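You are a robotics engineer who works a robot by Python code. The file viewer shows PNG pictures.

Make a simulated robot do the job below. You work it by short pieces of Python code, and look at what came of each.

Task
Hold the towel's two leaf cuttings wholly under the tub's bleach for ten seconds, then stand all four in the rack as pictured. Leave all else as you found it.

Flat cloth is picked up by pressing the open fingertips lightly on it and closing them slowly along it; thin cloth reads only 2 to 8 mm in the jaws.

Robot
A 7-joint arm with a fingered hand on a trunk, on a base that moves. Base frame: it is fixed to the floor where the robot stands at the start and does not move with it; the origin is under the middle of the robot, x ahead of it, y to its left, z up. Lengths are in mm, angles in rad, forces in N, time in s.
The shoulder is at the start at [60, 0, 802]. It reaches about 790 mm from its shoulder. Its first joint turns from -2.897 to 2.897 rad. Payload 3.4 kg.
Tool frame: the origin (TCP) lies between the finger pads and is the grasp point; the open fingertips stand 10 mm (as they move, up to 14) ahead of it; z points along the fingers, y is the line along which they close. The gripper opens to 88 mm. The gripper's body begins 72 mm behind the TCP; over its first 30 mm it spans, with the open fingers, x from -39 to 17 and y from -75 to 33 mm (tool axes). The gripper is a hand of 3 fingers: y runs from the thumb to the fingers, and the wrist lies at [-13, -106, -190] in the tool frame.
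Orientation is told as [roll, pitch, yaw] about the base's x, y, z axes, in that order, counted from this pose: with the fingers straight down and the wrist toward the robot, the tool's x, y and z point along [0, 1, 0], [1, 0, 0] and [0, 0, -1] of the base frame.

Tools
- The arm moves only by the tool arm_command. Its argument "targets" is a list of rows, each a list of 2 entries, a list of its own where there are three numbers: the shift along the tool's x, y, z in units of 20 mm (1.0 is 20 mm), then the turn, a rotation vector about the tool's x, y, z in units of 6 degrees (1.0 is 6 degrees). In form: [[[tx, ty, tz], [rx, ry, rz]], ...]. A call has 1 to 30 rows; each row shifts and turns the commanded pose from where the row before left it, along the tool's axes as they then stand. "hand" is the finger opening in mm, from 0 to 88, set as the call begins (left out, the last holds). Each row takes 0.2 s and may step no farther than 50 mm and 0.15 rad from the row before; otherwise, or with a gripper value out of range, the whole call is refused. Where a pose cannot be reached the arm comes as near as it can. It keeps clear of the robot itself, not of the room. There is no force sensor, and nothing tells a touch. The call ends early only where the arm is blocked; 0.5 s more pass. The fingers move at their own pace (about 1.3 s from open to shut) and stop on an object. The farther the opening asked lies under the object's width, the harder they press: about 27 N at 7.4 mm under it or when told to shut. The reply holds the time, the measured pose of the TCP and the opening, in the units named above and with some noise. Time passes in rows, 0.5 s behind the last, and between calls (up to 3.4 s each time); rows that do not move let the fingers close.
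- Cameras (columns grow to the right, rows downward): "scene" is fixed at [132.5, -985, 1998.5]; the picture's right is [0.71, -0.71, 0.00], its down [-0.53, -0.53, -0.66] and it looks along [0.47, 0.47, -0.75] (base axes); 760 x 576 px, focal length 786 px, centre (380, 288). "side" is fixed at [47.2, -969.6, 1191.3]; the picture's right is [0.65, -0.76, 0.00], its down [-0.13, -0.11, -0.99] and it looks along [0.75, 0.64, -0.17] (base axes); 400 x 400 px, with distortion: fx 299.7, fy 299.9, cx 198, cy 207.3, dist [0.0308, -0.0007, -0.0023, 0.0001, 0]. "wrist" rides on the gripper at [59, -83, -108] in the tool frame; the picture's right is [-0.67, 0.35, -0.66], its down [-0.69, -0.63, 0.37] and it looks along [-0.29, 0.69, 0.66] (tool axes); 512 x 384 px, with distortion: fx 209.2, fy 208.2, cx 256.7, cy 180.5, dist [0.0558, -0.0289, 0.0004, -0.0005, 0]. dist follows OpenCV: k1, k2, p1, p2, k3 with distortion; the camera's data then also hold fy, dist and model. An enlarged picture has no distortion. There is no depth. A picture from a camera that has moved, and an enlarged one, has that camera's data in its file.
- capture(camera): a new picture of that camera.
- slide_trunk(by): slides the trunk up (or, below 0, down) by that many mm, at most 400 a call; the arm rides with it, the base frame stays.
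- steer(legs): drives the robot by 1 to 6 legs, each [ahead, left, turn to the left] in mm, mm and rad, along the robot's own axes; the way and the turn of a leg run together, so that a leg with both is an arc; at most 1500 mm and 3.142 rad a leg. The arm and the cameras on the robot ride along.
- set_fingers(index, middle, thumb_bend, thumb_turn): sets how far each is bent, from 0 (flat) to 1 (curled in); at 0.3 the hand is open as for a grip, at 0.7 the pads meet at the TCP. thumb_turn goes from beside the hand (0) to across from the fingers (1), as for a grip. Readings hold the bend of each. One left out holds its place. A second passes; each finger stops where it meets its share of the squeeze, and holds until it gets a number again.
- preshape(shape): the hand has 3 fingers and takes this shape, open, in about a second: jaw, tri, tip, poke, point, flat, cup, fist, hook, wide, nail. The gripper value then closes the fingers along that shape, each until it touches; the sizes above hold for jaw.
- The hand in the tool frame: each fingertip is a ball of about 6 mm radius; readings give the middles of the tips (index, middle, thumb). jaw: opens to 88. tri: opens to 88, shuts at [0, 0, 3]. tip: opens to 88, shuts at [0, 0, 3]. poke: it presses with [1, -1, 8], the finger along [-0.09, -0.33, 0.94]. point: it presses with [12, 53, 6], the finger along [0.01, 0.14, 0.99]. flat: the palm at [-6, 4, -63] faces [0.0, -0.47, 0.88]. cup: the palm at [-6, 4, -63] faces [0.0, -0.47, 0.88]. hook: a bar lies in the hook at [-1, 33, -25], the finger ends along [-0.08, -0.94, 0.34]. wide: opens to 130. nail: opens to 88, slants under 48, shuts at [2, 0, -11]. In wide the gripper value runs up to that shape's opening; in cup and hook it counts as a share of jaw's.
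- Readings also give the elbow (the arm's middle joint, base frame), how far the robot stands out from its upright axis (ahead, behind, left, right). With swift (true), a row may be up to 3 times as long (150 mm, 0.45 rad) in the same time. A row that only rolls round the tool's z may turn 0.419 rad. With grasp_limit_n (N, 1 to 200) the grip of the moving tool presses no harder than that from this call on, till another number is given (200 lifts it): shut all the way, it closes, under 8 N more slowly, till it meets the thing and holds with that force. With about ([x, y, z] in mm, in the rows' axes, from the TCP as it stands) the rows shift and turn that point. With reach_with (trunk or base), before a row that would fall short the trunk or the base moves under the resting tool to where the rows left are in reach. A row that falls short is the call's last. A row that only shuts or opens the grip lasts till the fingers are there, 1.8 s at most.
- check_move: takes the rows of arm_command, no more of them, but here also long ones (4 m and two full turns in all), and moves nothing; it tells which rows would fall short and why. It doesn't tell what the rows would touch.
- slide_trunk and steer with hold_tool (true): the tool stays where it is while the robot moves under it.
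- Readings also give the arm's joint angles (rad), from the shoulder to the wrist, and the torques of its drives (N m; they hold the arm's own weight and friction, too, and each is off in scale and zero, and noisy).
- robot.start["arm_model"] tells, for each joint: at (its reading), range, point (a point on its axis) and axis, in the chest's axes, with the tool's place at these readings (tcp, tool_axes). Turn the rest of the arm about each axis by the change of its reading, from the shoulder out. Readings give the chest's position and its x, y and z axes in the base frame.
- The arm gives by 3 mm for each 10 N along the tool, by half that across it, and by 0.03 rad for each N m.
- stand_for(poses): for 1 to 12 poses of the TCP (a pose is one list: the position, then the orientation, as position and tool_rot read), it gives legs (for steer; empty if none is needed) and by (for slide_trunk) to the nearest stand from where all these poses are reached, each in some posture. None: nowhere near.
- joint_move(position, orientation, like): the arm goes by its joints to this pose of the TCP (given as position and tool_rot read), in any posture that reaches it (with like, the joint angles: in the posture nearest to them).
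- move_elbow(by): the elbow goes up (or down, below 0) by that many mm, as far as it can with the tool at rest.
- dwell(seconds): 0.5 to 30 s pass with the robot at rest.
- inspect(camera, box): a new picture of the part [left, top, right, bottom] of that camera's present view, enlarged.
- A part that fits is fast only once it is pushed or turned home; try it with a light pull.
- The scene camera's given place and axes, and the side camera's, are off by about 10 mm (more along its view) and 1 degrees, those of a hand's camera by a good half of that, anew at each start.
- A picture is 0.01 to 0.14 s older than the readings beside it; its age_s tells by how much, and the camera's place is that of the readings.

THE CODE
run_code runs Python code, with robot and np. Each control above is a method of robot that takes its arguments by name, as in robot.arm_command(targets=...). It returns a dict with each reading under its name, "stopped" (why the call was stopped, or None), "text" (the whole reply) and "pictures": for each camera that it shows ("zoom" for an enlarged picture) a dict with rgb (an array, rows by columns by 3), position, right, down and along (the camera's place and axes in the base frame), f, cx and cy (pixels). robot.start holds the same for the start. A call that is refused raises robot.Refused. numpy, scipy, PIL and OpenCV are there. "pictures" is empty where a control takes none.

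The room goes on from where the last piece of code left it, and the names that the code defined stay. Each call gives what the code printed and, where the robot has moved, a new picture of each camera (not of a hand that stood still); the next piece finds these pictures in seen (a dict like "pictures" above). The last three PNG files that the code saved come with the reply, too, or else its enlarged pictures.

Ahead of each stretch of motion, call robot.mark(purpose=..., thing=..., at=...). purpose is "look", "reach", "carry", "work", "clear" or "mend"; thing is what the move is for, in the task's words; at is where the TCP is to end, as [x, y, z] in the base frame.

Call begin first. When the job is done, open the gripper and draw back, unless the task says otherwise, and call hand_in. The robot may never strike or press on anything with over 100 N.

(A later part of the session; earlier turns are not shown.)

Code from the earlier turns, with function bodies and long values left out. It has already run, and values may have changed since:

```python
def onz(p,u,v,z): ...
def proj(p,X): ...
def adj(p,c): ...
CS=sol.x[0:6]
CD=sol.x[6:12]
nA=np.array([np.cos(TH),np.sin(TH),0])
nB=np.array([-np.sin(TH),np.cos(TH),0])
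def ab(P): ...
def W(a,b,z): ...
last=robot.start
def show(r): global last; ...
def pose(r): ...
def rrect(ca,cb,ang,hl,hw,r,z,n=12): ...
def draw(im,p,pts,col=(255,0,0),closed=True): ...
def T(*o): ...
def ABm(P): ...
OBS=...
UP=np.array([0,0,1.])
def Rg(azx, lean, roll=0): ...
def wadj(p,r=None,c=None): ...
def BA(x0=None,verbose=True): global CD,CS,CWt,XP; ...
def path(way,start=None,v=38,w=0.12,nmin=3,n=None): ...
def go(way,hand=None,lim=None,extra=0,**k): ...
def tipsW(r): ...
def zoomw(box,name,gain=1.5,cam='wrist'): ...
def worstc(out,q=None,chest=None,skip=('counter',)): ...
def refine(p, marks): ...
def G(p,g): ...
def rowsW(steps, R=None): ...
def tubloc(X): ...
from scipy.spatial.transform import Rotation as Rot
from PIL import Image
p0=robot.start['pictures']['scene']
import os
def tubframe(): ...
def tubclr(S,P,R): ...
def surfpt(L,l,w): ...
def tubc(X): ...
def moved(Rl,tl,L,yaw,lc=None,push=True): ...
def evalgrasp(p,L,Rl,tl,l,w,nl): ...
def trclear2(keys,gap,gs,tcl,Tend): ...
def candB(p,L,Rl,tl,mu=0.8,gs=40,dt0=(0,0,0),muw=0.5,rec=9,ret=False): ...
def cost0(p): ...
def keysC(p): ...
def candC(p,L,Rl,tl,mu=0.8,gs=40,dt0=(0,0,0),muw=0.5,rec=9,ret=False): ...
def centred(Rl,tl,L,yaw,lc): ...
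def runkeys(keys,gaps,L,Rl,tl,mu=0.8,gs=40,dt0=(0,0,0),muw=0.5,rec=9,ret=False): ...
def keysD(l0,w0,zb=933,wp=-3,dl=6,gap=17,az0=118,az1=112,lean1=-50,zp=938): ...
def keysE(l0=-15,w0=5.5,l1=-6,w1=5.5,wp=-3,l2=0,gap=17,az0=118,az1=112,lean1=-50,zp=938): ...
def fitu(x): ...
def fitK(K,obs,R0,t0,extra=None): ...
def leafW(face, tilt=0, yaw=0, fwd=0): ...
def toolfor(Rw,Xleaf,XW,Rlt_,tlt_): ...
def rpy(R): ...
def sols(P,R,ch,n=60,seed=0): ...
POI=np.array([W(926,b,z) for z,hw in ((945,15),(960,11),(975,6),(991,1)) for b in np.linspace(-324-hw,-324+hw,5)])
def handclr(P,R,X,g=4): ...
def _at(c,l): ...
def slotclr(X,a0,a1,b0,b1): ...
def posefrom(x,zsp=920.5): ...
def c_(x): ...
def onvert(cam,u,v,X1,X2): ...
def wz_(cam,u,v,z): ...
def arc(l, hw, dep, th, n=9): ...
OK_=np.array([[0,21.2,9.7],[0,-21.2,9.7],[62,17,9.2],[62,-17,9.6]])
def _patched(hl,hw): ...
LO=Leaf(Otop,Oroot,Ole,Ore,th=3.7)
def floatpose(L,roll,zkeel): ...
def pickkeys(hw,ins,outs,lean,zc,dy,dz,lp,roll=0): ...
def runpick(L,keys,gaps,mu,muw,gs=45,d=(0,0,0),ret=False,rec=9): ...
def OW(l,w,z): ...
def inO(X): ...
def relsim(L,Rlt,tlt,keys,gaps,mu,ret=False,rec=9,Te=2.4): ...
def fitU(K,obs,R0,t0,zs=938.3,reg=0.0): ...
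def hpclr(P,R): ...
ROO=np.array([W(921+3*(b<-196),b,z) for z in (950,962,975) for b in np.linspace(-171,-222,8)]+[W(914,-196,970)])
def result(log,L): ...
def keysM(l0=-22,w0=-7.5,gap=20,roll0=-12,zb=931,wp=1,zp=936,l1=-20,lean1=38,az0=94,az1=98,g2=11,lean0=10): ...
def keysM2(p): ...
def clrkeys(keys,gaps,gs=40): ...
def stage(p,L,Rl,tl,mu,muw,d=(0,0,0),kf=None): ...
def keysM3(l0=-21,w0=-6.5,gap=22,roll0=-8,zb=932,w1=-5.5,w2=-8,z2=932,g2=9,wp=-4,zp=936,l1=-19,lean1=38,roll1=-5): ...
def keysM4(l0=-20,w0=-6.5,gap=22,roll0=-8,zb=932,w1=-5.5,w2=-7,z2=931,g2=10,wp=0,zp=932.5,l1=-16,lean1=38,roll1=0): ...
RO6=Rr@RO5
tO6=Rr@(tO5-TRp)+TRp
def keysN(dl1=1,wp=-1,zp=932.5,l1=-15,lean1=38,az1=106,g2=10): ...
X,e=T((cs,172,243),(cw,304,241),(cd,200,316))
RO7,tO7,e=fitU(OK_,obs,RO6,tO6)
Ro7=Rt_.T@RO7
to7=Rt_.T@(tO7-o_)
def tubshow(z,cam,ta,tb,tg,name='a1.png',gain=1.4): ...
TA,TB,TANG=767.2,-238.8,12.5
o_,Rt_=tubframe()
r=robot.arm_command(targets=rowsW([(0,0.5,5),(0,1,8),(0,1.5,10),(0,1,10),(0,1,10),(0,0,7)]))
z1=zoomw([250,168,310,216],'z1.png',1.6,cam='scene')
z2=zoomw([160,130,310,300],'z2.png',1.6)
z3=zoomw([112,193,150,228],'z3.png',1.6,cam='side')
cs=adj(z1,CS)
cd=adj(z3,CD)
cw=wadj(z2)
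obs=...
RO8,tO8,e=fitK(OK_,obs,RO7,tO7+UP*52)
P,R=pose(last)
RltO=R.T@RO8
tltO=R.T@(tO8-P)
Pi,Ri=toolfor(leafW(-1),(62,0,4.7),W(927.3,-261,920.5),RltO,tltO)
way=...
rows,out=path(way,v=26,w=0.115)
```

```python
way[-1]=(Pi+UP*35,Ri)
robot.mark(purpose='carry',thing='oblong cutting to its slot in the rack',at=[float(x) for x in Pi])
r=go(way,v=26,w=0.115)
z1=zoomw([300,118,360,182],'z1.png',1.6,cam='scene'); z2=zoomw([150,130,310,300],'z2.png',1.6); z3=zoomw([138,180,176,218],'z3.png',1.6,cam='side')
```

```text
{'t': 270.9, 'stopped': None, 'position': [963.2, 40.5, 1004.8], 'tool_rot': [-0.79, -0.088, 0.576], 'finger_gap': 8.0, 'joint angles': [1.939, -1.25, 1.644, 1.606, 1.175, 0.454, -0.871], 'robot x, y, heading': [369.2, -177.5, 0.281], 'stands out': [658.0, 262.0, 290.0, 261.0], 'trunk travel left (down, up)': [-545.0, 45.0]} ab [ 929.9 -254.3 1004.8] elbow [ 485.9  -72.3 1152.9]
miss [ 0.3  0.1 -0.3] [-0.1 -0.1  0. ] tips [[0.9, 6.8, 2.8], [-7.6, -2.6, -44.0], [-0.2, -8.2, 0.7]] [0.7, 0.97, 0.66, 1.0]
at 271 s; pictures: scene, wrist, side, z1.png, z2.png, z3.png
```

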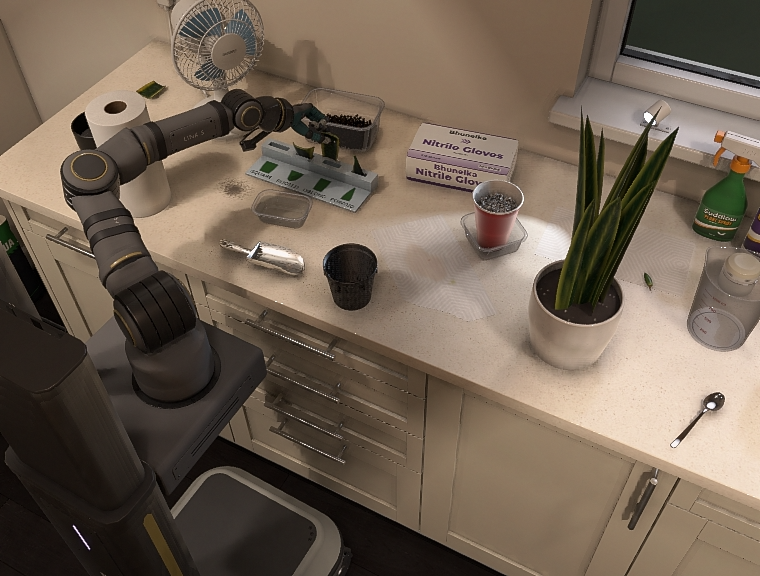

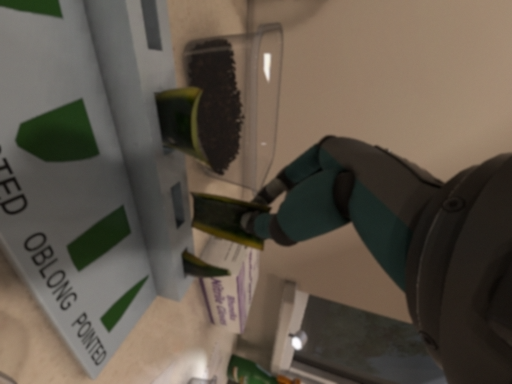

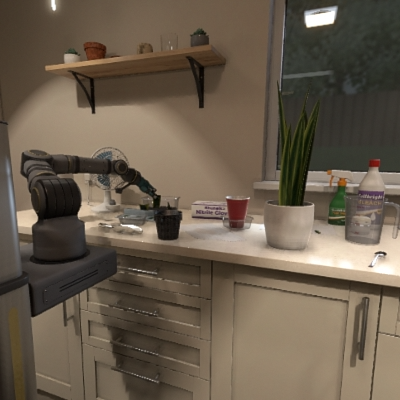

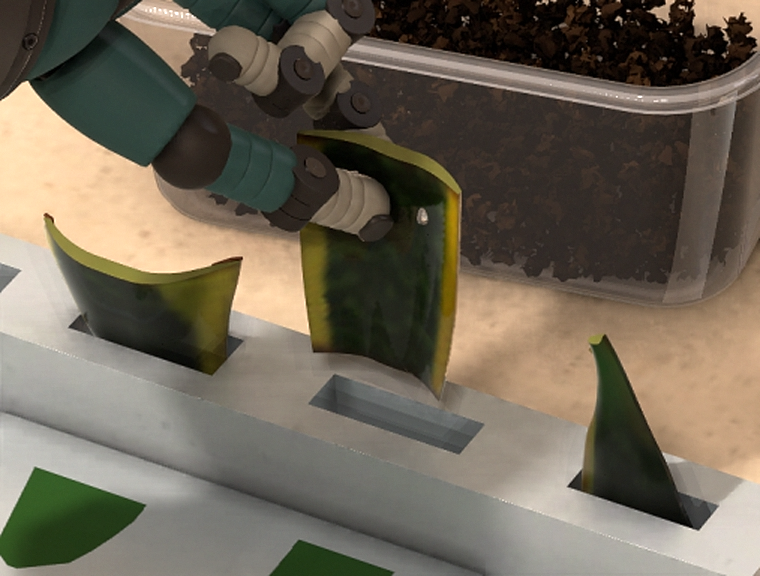

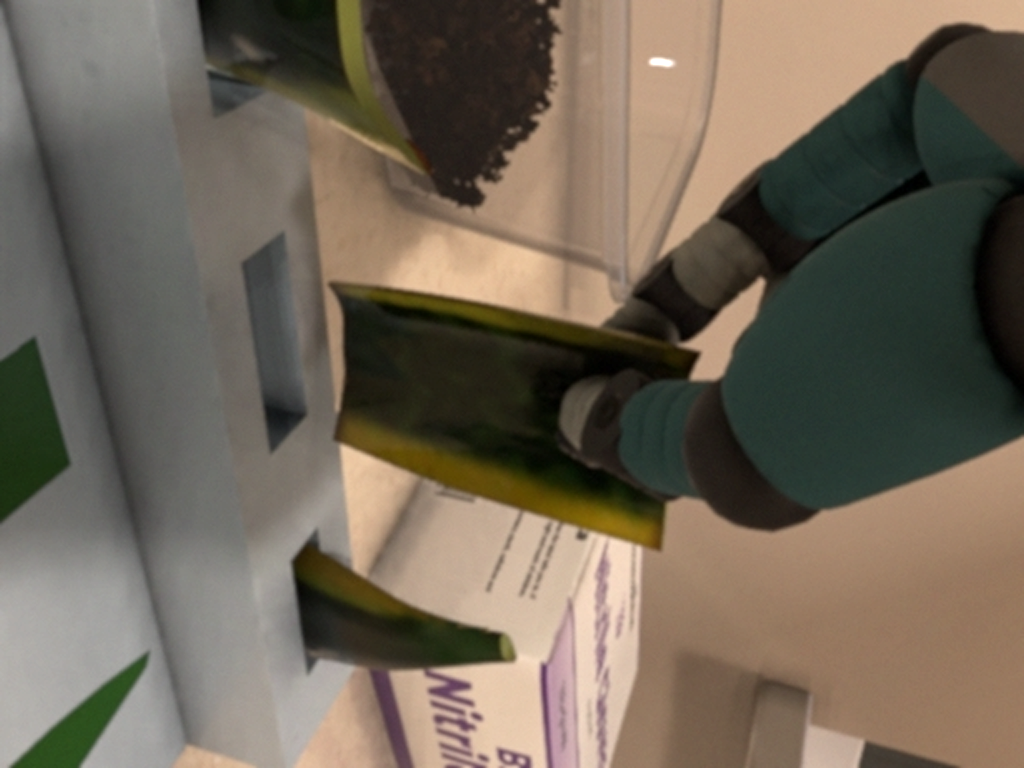

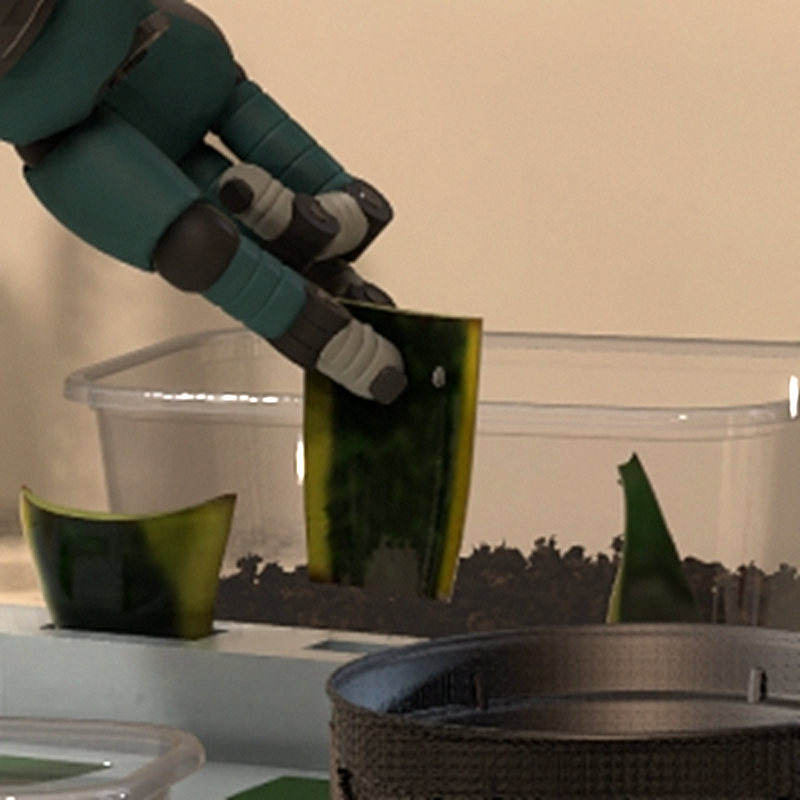

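```python
cs=adj(z1,CS); cd=adj(z3,CD)
def onzab(cam,u,v,z):
    X=onz(cam,u,v,z); return X if X[1]<-90 and X[0]>880 and X[0]<960 else ab(X)
sl=[onzab(cs,u,v,942.9) for u,v in ((309,404),(335,374),(484,424),(459,453))]; print(np.round(sl,1))
marks=[(W(*sl[0]),243,263),(W(*sl[1]),284,232),(W(*sl[2]),306,416),(W(*sl[3]),271,452),(XP['s2d'],215,118),(XP['s4d'],308,674),(XP['pRo2'],36,337)]
sh,cw=refine(z2,marks)
P,R=pose(last)
obs=[(3,cs,313,351,1),(2,cs,440,399,1),(0,cs,459,196,1),(1,cs,297,135,1),(3,cw,329,283,1),(2,cw,334,439,1),(0,cw,662,549,1),(1,cw,699,351,1),(3,cd,309,581,1),(2,cd,449,601,1),(0,cd,482,319,1)]
RO9,tO9,e=fitK(OK_,obs,R@RltO,P+R@tltO); print(e)
print('corners',np.round(ABm(OK_@RO9.T+tO9),1).tolist())
print('direct',T((cs,313,351),(cw,329,283),(cd,309,581)),T((cs,440,399),(cw,334,439),(cd,449,601)))
print('keel root',np.round(ab(RO9@[62,0,0]+tO9),1),'rot err',np.round(np.degrees(Rot.from_matrix(RO9@leafW(-1).T).as_rotvec())@np.c_[nA,nB,UP],1))
```

```text
[[ 921.1 -240.9  942.9]
 [ 933.5 -240.6  942.9]
 [ 933.5 -281.2  942.9]
 [ 921.7 -281.3  942.9]]
shift [-6.9 12.1  4.1] res [  2.6   7.    2.3   6.9   2.    4.3   2.5   4.4   3.6   8.7   1.4   0.9  -9.7 -29. ]
[-0.2 -1.2 -0.6 -0.8 -0.6 -1.7 -0.  -2.3  1.8  2.5  1.6  0.9 -3.3 -0.9 -3.3  1.3 -0.2  0.7 -0.8  1.  -0.8  0.7]
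corners [[926.8, -281.9, 1015.9], [927.6, -239.6, 1018.6], [925.5, -273.8, 954.3], [925.8, -239.9, 956.5]]
direct (array([ 926.9, -239. ,  955.1]), [1.0, 1.3, 1.8]) (array([ 926.1, -274. ,  953.7]), [0.5, 1.3, 1.6])
keel root [ 935.  -257.   955.1] rot err [ 3.6  1.7 -1. ]
at 271 s; pictures: none, as the robot has not moved
```

```python
marks=marks[:6]+[(XP['pOb1'],36,337),(XP['pOb2'],70,465)]
sh,cw=refine(z2,marks)
obs=[(i,(cw if c['rgb'] is not None and c['rgb'].shape==(768,1024,3) else c),u,v,w_) if False else (i,c,u,v,w_) for i,c,u,v,w_ in []]
obs=[(3,cs,313,351,1),(2,cs,440,399,1),(0,cs,459,196,1),(1,cs,297,135,1),(3,cw,329,283,1),(2,cw,334,439,1),(0,cw,662,549,1),(1,cw,699,351,1),(3,cd,309,581,1),(2,cd,449,601,1),(0,cd,482,319,1)]
RO9,tO9,e=fitK(OK_,obs,R@RltO,P+R@tltO); print(e)
print('corners',np.round(ABm(OK_@RO9.T+tO9),1).tolist())
print('direct',T((cs,313,351),(cw,329,283),(cd,309,581)),T((cs,440,399),(cw,334,439),(cd,449,601)))
print('keel root',np.round(ab(RO9@[62,0,0]+tO9),1),'rot err',np.round(np.degrees(Rot.from_matrix(RO9@leafW(-1).T).as_rotvec())@np.c_[nA,nB,UP],1))
# cross-section of the top end from the scene camera
X0=RO9@np.zeros(3)+tO9
def onpl(cam,u,v,X0,n):
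    p=np.array(cam['position']); d=onz(cam,u,v,900); d=(W(*d) if d[1]<-90 and 850<d[0]<1100 else d)-p; return p+d*((X0-p)@n)/(d@n)
print('top outer',[np.round((onpl(cs,u,v,X0,RO9[:,0])-tO9)@RO9,1).tolist() for u,v in ((330,130),(360,132),(395,144),(430,159),(450,178))])
X1=RO9@np.array([62,0,0])+tO9
print('root inner',[np.round((onpl(cs,u,v,X1,RO9[:,0])-tO9)@RO9,1).tolist() for u,v in ((335,352),(360,356),(385,365),(410,373),(428,387))])
```

```text
shift [0.3 0.4 0.4] res [-0.1  0.2  0.2 -0.2  0.2 -0.3  0.1  0.2  0.4 -0.2 -0.5 -0.2 -0.   0.1 -0.   0.4]
[-0.1  0.2  0.1  0.2  0.  -0.4 -0.2 -0.5 -0.2 -0.3  0.2 -0.1 -0.   0.3  0.2  0.3  0.1  0.2  0.   0.5 -0.1  0.1]
corners [[924.2, -284.1, 1017.0], [923.8, -241.8, 1019.7], [923.5, -275.9, 955.4], [922.8, -242.0, 957.6]]
direct (array([ 922.7, -242.1,  957.9]), [0.2, 0.1, 0.1]) (array([ 923.4, -275.9,  955.6]), [0.1, 0.3, 0.2])
keel root [ 932.5 -258.8  956.3] rot err [3.8 1.  0.6]
top outer [[0.0, -15.2, 4.7], [-0.0, -9.0, 1.8], [0.0, -0.0, 1.4], [-0.0, 9.4, 2.0], [0.0, 16.7, 5.6]]
root inner [[62.0, -12.5, 6.9], [62.0, -6.8, 5.1], [62.0, -0.2, 4.9], [62.0, 6.3, 4.4], [62.0, 12.3, 6.6]]
at 271 s; pictures: none, as the robot has not moved
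```

```python
P,R=pose(last); Rlt9=R.T@RO9; tlt9=R.T@(tO9-P)
Pf,Rf=toolfor(leafW(-1),(62,0,5.0),W(927.45,-261,920.2),Rlt9,tlt9); print(np.round(ab(Pf),1),handclr(Pf,Rf,ROO))
r=go([(Pf+UP*25,Rf)],v=5)
z1=zoomw([308,130,353,180],'z1.png',1.6,cam='scene'); z2=zoomw([160,140,290,280],'z2.png',1.6)
```

```text
[ 929.  -253.3  968.2] (np.float64(13.0), np.float64(33.6))
{'t': 272.2, 'stopped': None, 'position': [962.3, 41.8, 994.3], 'tool_rot': [-0.86, -0.09, 0.569], 'finger_gap': 8.0, 'joint angles': [1.922, -1.253, 1.693, 1.611, 0.988, 0.37, -0.717], 'robot x, y, heading': [369.2, -177.5, 0.281], 'stands out': [657.0, 262.0, 293.0, 261.0], 'trunk travel left (down, up)': [-545.0, 45.0]} ab [ 929.5 -252.7  994.3] elbow [ 481.3  -69.5 1149.4]
miss [0.4 0.5 1.1] [-0.  -0.1 -0.1] tips [[0.9, 6.8, 2.8], [-7.6, -2.6, -44.0], [-0.2, -8.2, 0.7]] [0.7, 0.97, 0.66, 1.0]
at 272 s; pictures: scene, wrist, side, z1.png, z2.png
```

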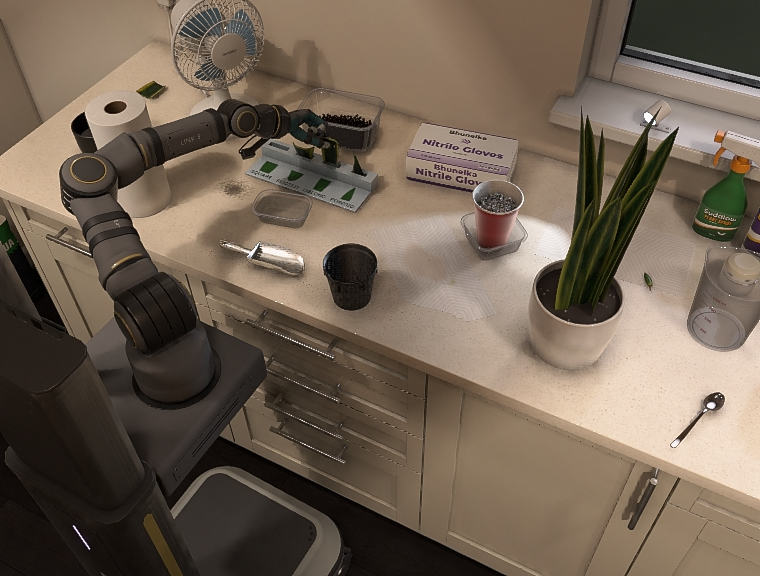

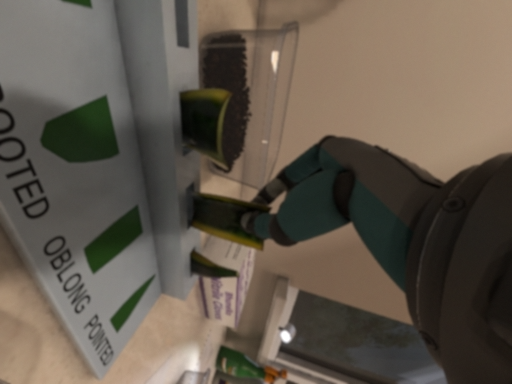

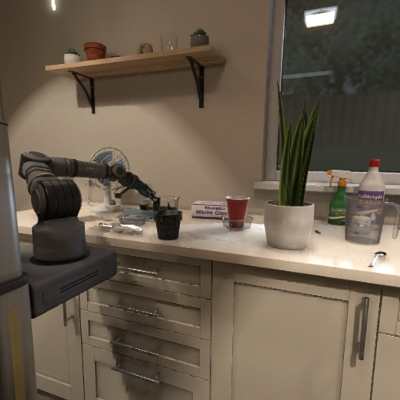

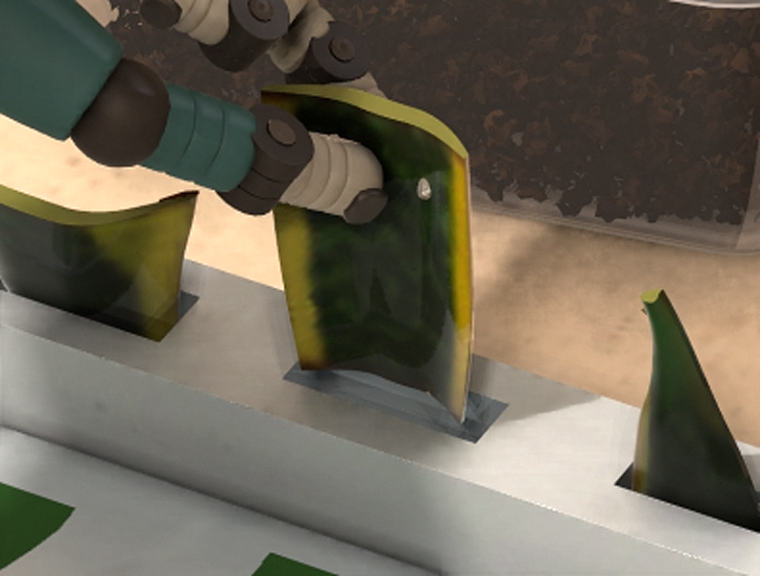

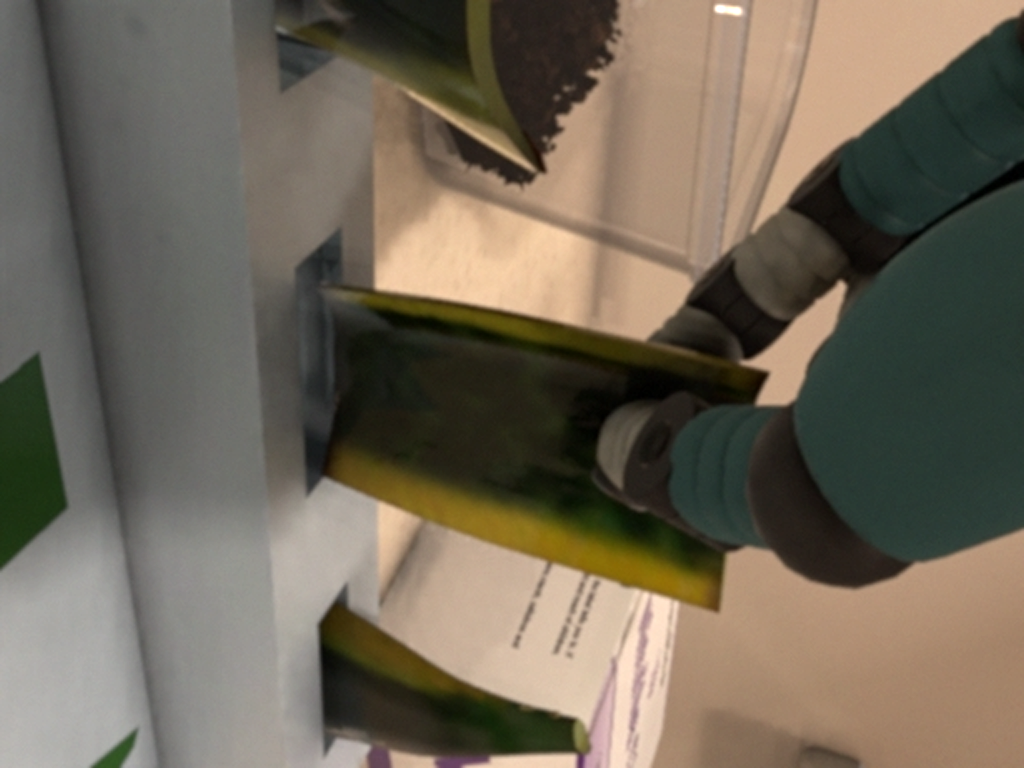

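```python
cs=adj(z1,CS)
sl2=[onzab(cs,u,v,942.9) for u,v in ((283,377),(508,404),(476,443))]; print(np.round(sl2,1))
marks=[(W(*sl[0]),295,270),(W(*sl[1]),342,226),(W(*sl[3]),307,497),(XP['s2d'],281,93),(XP['s4d'],325,756),(XP['pOb1'],39,352),(XP['pOb2'],67,507)]
sh,cw=refine(z2,marks)
print(T((cs,301,369),(cw,320,284)),T((cs,464,425),(cw,323,474)),T((cs,467,158),(cw,719,611)),T((cs,260,92),(cw,769,372)))
```

```text
[[ 921.6 -240.5  942.9]
 [ 933.7 -281.2  942.9]
 [ 921.4 -281.6  942.9]]
shift [ 0.1 -0.5 -0.3] res [ 0.  -0.1 -0.1  0.1  0.2 -0.2  0.3 -0.3 -0.4 -0.3  0.1  0.3  0.   0.6]
(array([ 923. , -243.7,  945.2]), [0.2, 0.2]) (array([ 923.4, -278. ,  944.4]), [0.1, 0.1]) (array([ 923.1, -282.6, 1006.7]), [0.0, 0.0]) (array([ 922.9, -239.9, 1006.9]), [0.3, 0.3])
at 272 s; pictures: none, as the robot has not moved
```

```python
rows=rowsW([(-0.2,0,-2),(0,0,-3),(0,0,-4),(0,0,-4.5),(0,0,-4.5),(0,0,-3.5),(0,0,-2.7)])
r=robot.arm_command(targets=rows); show(r); print(r['fingertips'])
z1=zoomw([295,130,353,180],'z1.png',1.6,cam='scene'); z2=zoomw([160,140,290,280],'z2.png',1.6)
```

```text
{'t': 273.9, 'stopped': None, 'position': [961.0, 40.8, 969.7], 'tool_rot': [-0.862, -0.09, 0.57], 'finger_gap': 8.0, 'joint angles': [1.929, -1.281, 1.737, 1.621, 1.004, 0.326, -0.707], 'robot x, y, heading': [369.2, -177.5, 0.281], 'stands out': [656.0, 262.0, 294.0, 261.0], 'trunk travel left (down, up)': [-545.0, 45.0]} ab [ 927.9 -253.3  969.7] elbow [ 484.2  -63.2 1138.2]
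[[0.9, 6.8, 2.8], [-7.6, -2.6, -44.0], [-0.2, -8.2, 0.7]]
at 274 s; pictures: scene, wrist, side, z1.png, z2.png
```

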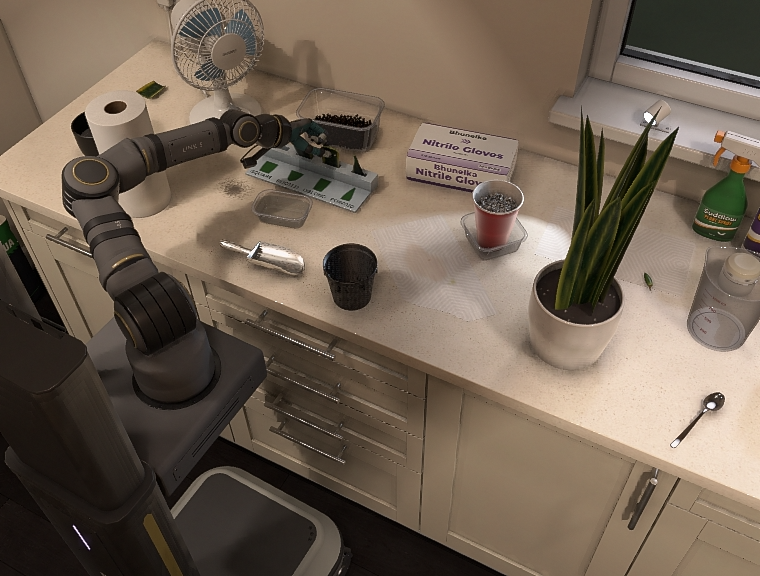

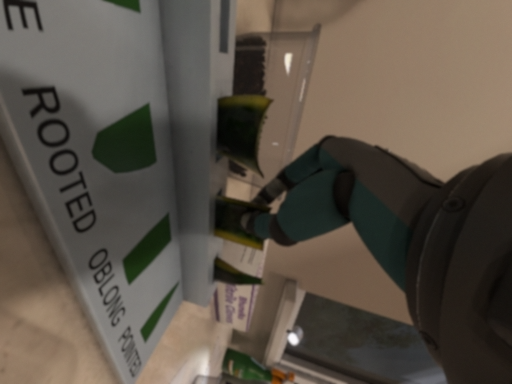

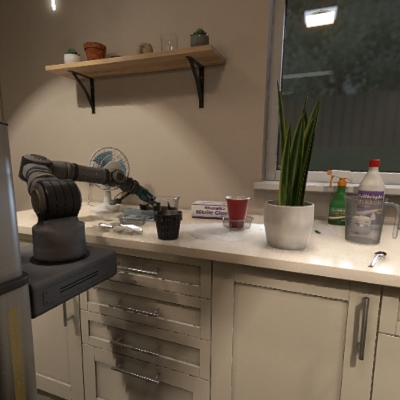

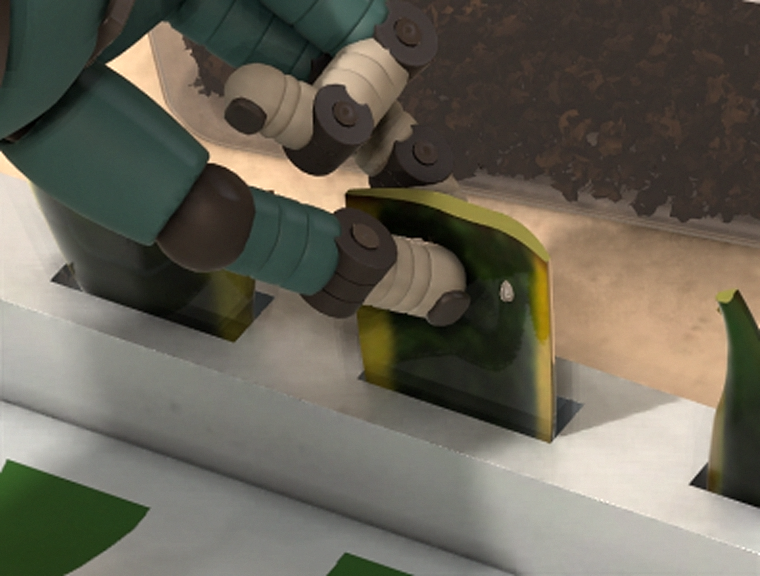

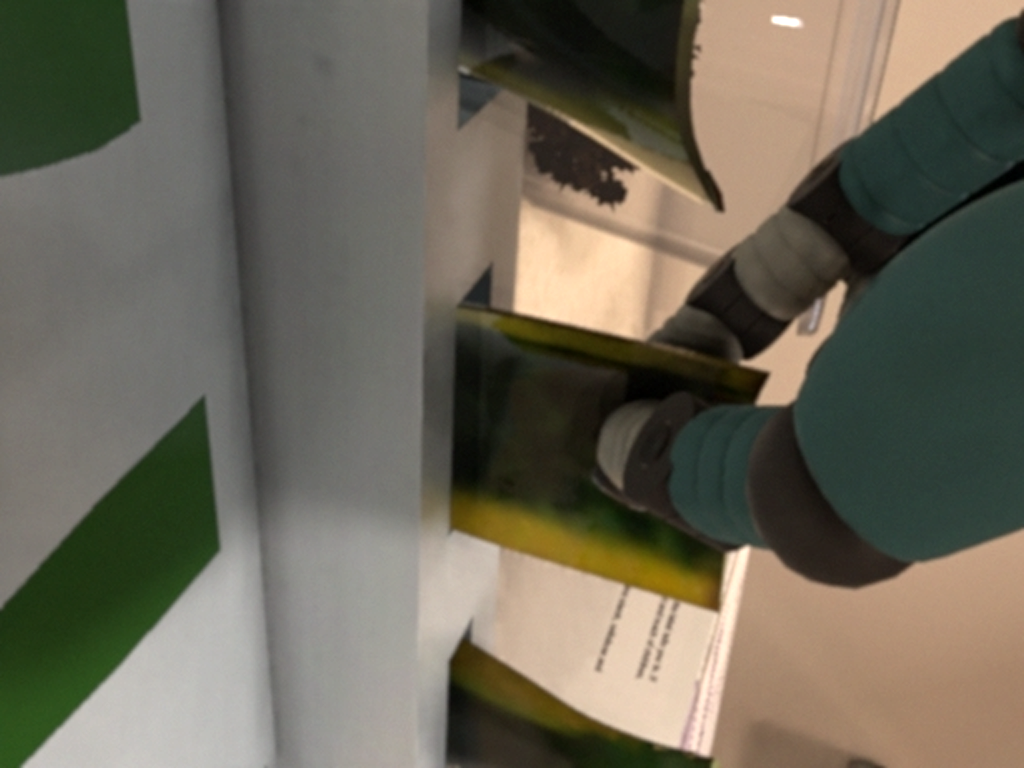

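```python
P,R=pose(last)
way=[(P+UP*0.5,R),(P+UP*28+nB*6,R),(P+UP*62+nB*25-nA*30,R)]
robot.mark(purpose='clear',thing='oblong cutting standing in the rack',at=[float(x) for x in way[-1][0]])
rowsA,outA=path(way[:1],n=1); rowsB,outB=path(way[1:],start=outA[-1],v=14)
print(len(rowsB),min(min(handclr(p,R_,ROO,30)) for p,R_ in outA+outB))
r=robot.arm_command(targets=rowsA+rowsB,hand=32); show(r)
z1=zoomw([285,130,365,190],'z1.png',1.6,cam='scene'); z3=zoomw([130,185,178,222],'z3.png',1.6,cam='side'); zq2=zoomw([128,72,174,107],'z2.png',1.8,cam='scene')
```

```text
7 18.2
{'t': 277.3, 'stopped': None, 'position': [925.4, 56.2, 1031.7], 'tool_rot': [-0.861, -0.092, 0.571], 'finger_gap': 29.1, 'joint angles': [1.773, -1.22, 1.578, 1.684, 0.915, 0.463, -0.67], 'robot x, y, heading': [369.2, -177.5, 0.281], 'stands out': [632.0, 262.0, 303.0, 261.0], 'trunk travel left (down, up)': [-545.0, 45.0]} ab [ 898.7 -227.8 1031.7] elbow [ 446.8  -54.2 1160.6]
at 277 s; pictures: scene, wrist, side, z1.png, z3.png, z2.png
```

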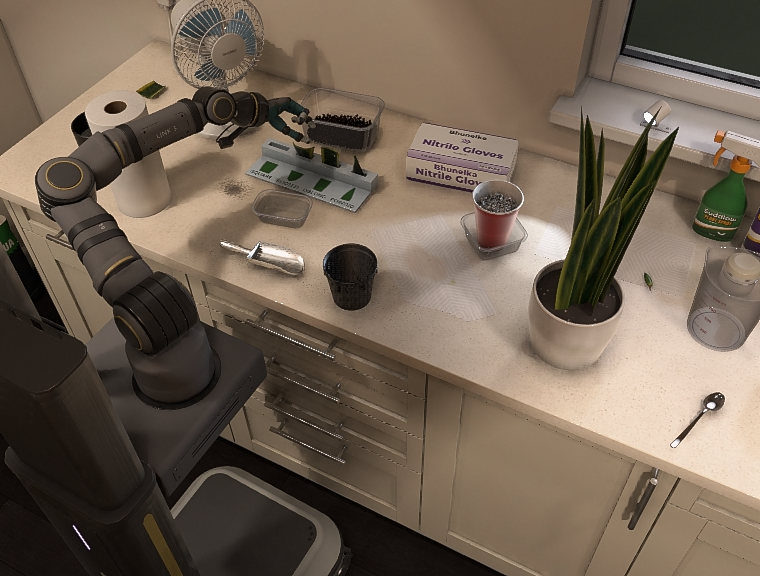

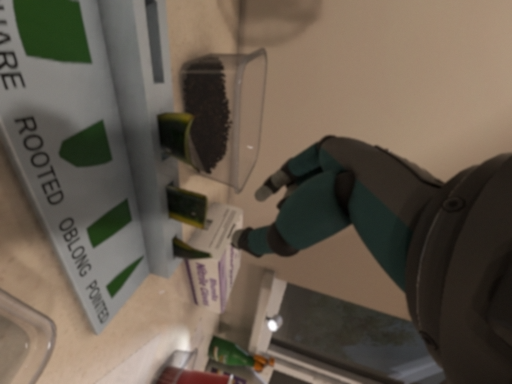

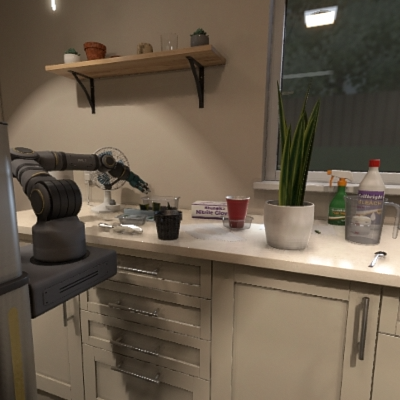

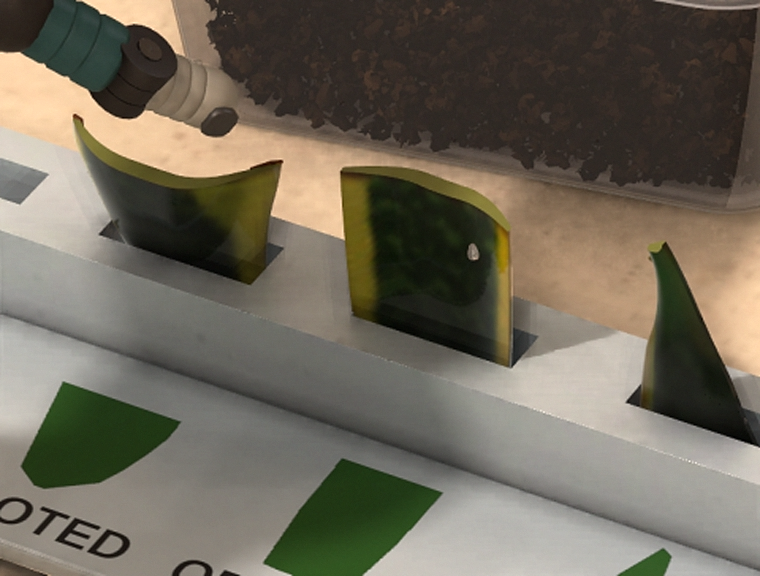

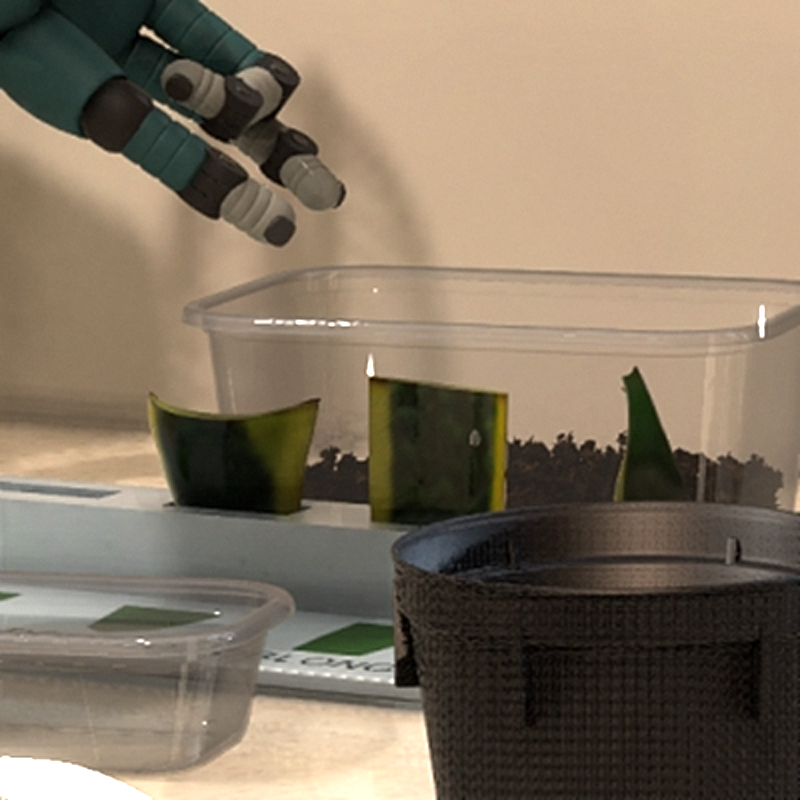

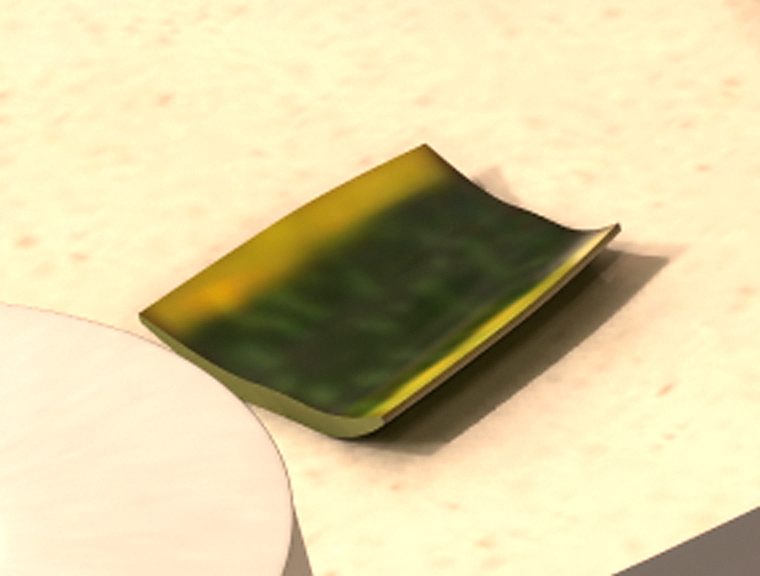

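```python
cs=adj(z1,CS); cd=adj(z3,CD)
print(T((cs,341,170),(cd,369,377)),T((cs,509,232),(cd,508,393)))
csq=adj(zq2,CS)
def onzW(cam,u,v,z):
    X=onz(cam,u,v,z); p=np.array(cam['position'])
    cands=[X,W(*X)]; pr=[np.hypot(*(np.array(proj(cam,c))-(u,v))) for c in cands]; return cands[int(np.argmin(pr))]
SQ={k:onzW(csq,u,v,921) for k,(u,v) in {'nl':(139,315),'fl':(426,144),'fr':(619,224),'nr':(385,420)}.items()}
for k in SQ: print(k,np.round(ab(SQ[k]),1))
print(np.linalg.norm(SQ['nl']-SQ['nr']),np.linalg.norm(SQ['fl']-SQ['fr']),np.linalg.norm(SQ['nl']-SQ['fl']),np.linalg.norm(SQ['nr']-SQ['fr']))
zl=zoomw([0,20,300,245],'a1.png',1.5,cam='scene'); zf=zoomw([0,200,260,480],'a2.png',2.5,cam='scene'); zs_=zoomw([0,130,150,280],'a3.png',1.8,cam='side')
```

```text
(array([ 921.9, -240.5,  982.8]), [0.1, 0.1]) (array([ 921.6, -283.2,  981.3]), [0.1, 0.1])
nl [971.9 311.  921. ]
fl [1027.4  301.3  921. ]
fr [1023.7  261.4  921. ]
nr [967.2 260.5 921. ]
50.69940878430186 39.999529736586055 56.357574177298744 56.50796770167756
at 277 s; pictures: a1.png, a2.png, a3.png
```

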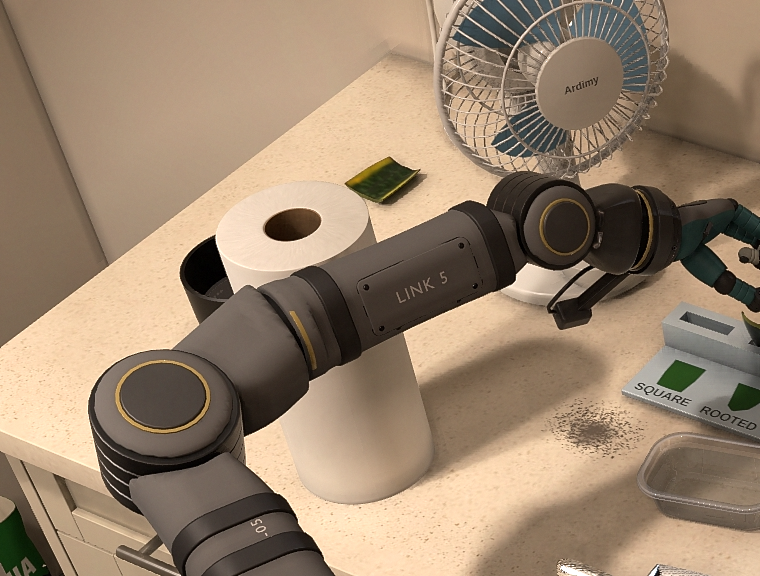

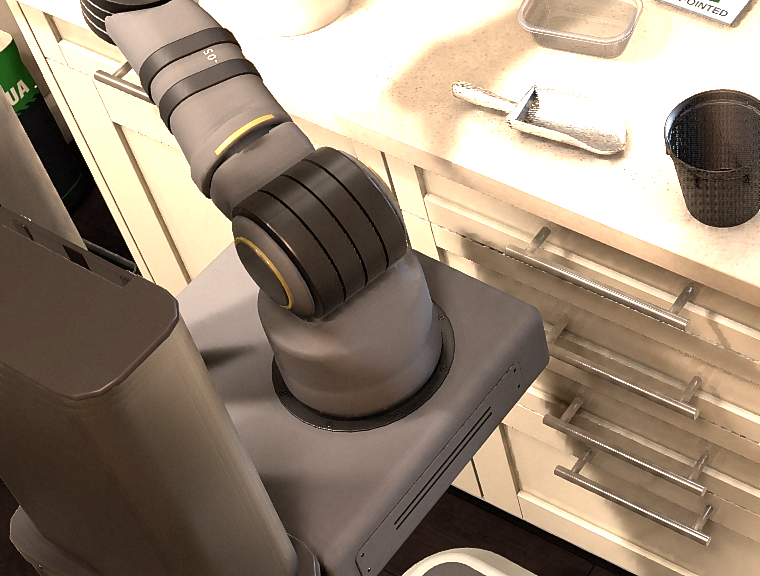

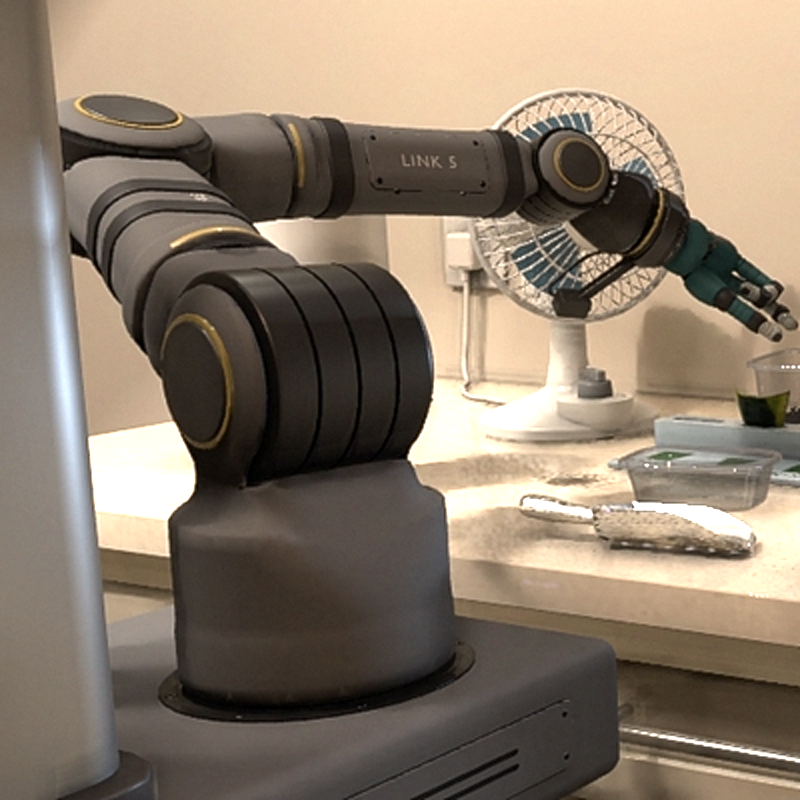

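```python
c0=adj(p0,CS)
for nm,(u,v,z) in {'bin front bottom':(27,401,0),'bin right bottom':(59,380,0),'bag bottom':(40,296,0),'bag bottom2':(20,312,0),'toe':(106,401,100)}.items(): print(nm,np.round(ab(onzW(c0,u,v,z))))
for z in (150,200,250): print('bin top',z,[np.round(ab(onzW(c0,u,v,z))).tolist() for u,v in ((49,330),(20,355),(12,305),(66,340),(37,358))])
# fan cage outline
cf=adj(zl,CS); cf2=adj(zs_,CD)
print('hub',T((cf,581,84),(cf2,622,208)))
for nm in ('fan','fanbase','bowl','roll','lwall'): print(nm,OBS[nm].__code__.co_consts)
fs=sorted(f for f in os.listdir('pics') if f.endswith('scene.png')); print(fs[:6],fs[-60:-50])
im=Image.open('pics/'+fs[3]).crop((0,180,260,480)).resize((1040,1200),Image.LANCZOS); Image.fromarray(np.clip(np.array(im).astype(float)*2.2,0,255).astype(np.uint8)).save('a1.png')
Image.fromarray(np.clip(robot.start['pictures']['wrist']['rgb']*1.8,0,255).astype(np.uint8)).resize((1024,768)).save('a2.png')
```

```text
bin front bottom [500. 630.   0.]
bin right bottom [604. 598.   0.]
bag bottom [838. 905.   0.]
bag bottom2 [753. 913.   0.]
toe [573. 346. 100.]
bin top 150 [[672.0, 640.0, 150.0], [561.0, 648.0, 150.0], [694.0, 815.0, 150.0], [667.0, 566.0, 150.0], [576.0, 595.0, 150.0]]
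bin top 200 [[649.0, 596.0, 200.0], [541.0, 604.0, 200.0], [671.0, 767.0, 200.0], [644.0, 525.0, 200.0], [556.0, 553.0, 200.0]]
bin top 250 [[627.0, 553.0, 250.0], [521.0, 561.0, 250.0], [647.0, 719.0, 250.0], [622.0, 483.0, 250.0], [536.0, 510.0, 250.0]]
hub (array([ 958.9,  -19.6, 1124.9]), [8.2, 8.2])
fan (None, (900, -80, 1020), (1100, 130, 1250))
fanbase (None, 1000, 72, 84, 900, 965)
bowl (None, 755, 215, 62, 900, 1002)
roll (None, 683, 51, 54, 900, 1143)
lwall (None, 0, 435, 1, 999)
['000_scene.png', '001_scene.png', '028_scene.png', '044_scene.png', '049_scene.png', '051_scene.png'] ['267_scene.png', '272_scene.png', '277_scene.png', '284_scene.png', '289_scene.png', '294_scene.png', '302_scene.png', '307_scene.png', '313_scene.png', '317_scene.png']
at 277 s; pictures: a1.png, a2.png
```

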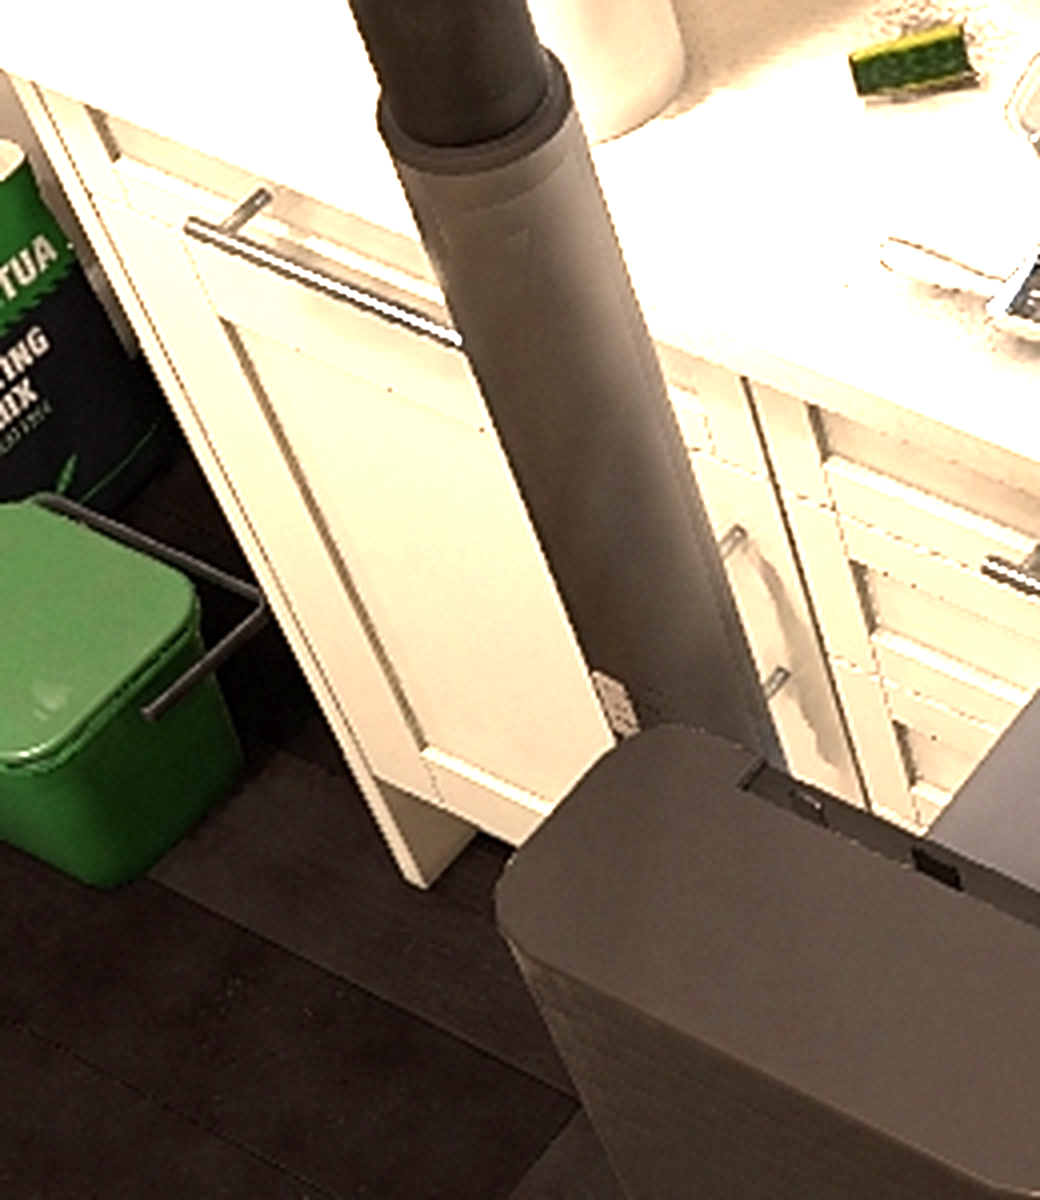

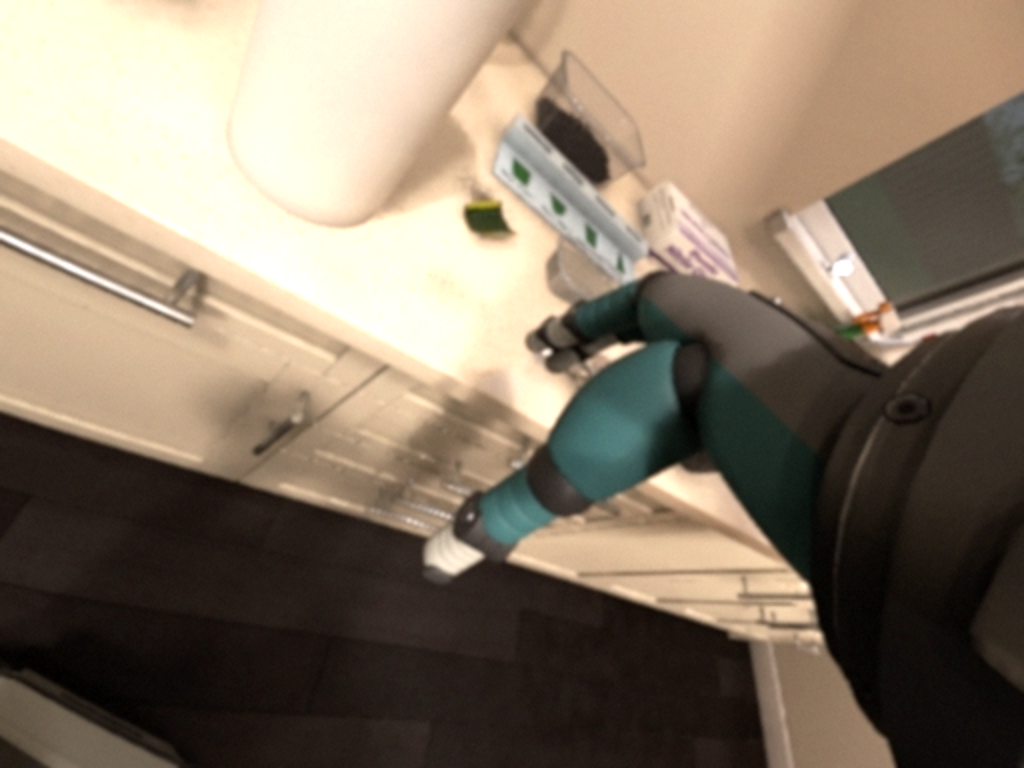

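```python
print(SQ)
p=robot.capture(camera='scene'); 
from PIL import Image
Image.fromarray(p['pictures']['scene']['rgb']).resize((1520,1152),Image.LANCZOS).save('s.png')
zoomw([128,72,174,107],'z1.png',1.0,cam='scene')
print(last.keys())
```

```text
{'nl': array([831.3, 591.8, 921. ]), 'fl': array([887.1, 599.4, 921. ]), 'fr': array([895.8, 560.3, 921. ]), 'nr': array([842.2, 542.3, 921. ])}
dict_keys(['stopped', 'text', 't', 'position', 'tool_rot', 'finger_gap', 'shape', 'bend', 'fingertips', 'joint angles', 'joint torques', 'elbow', "joints allow a turn about the tool's z of", 'trunk travel left (down, up)', 'robot x, y, heading', 'stands out', 'chest position', 'chest axes', 'pictures'])
at 277 s; pictures: s.png, z1.png
```

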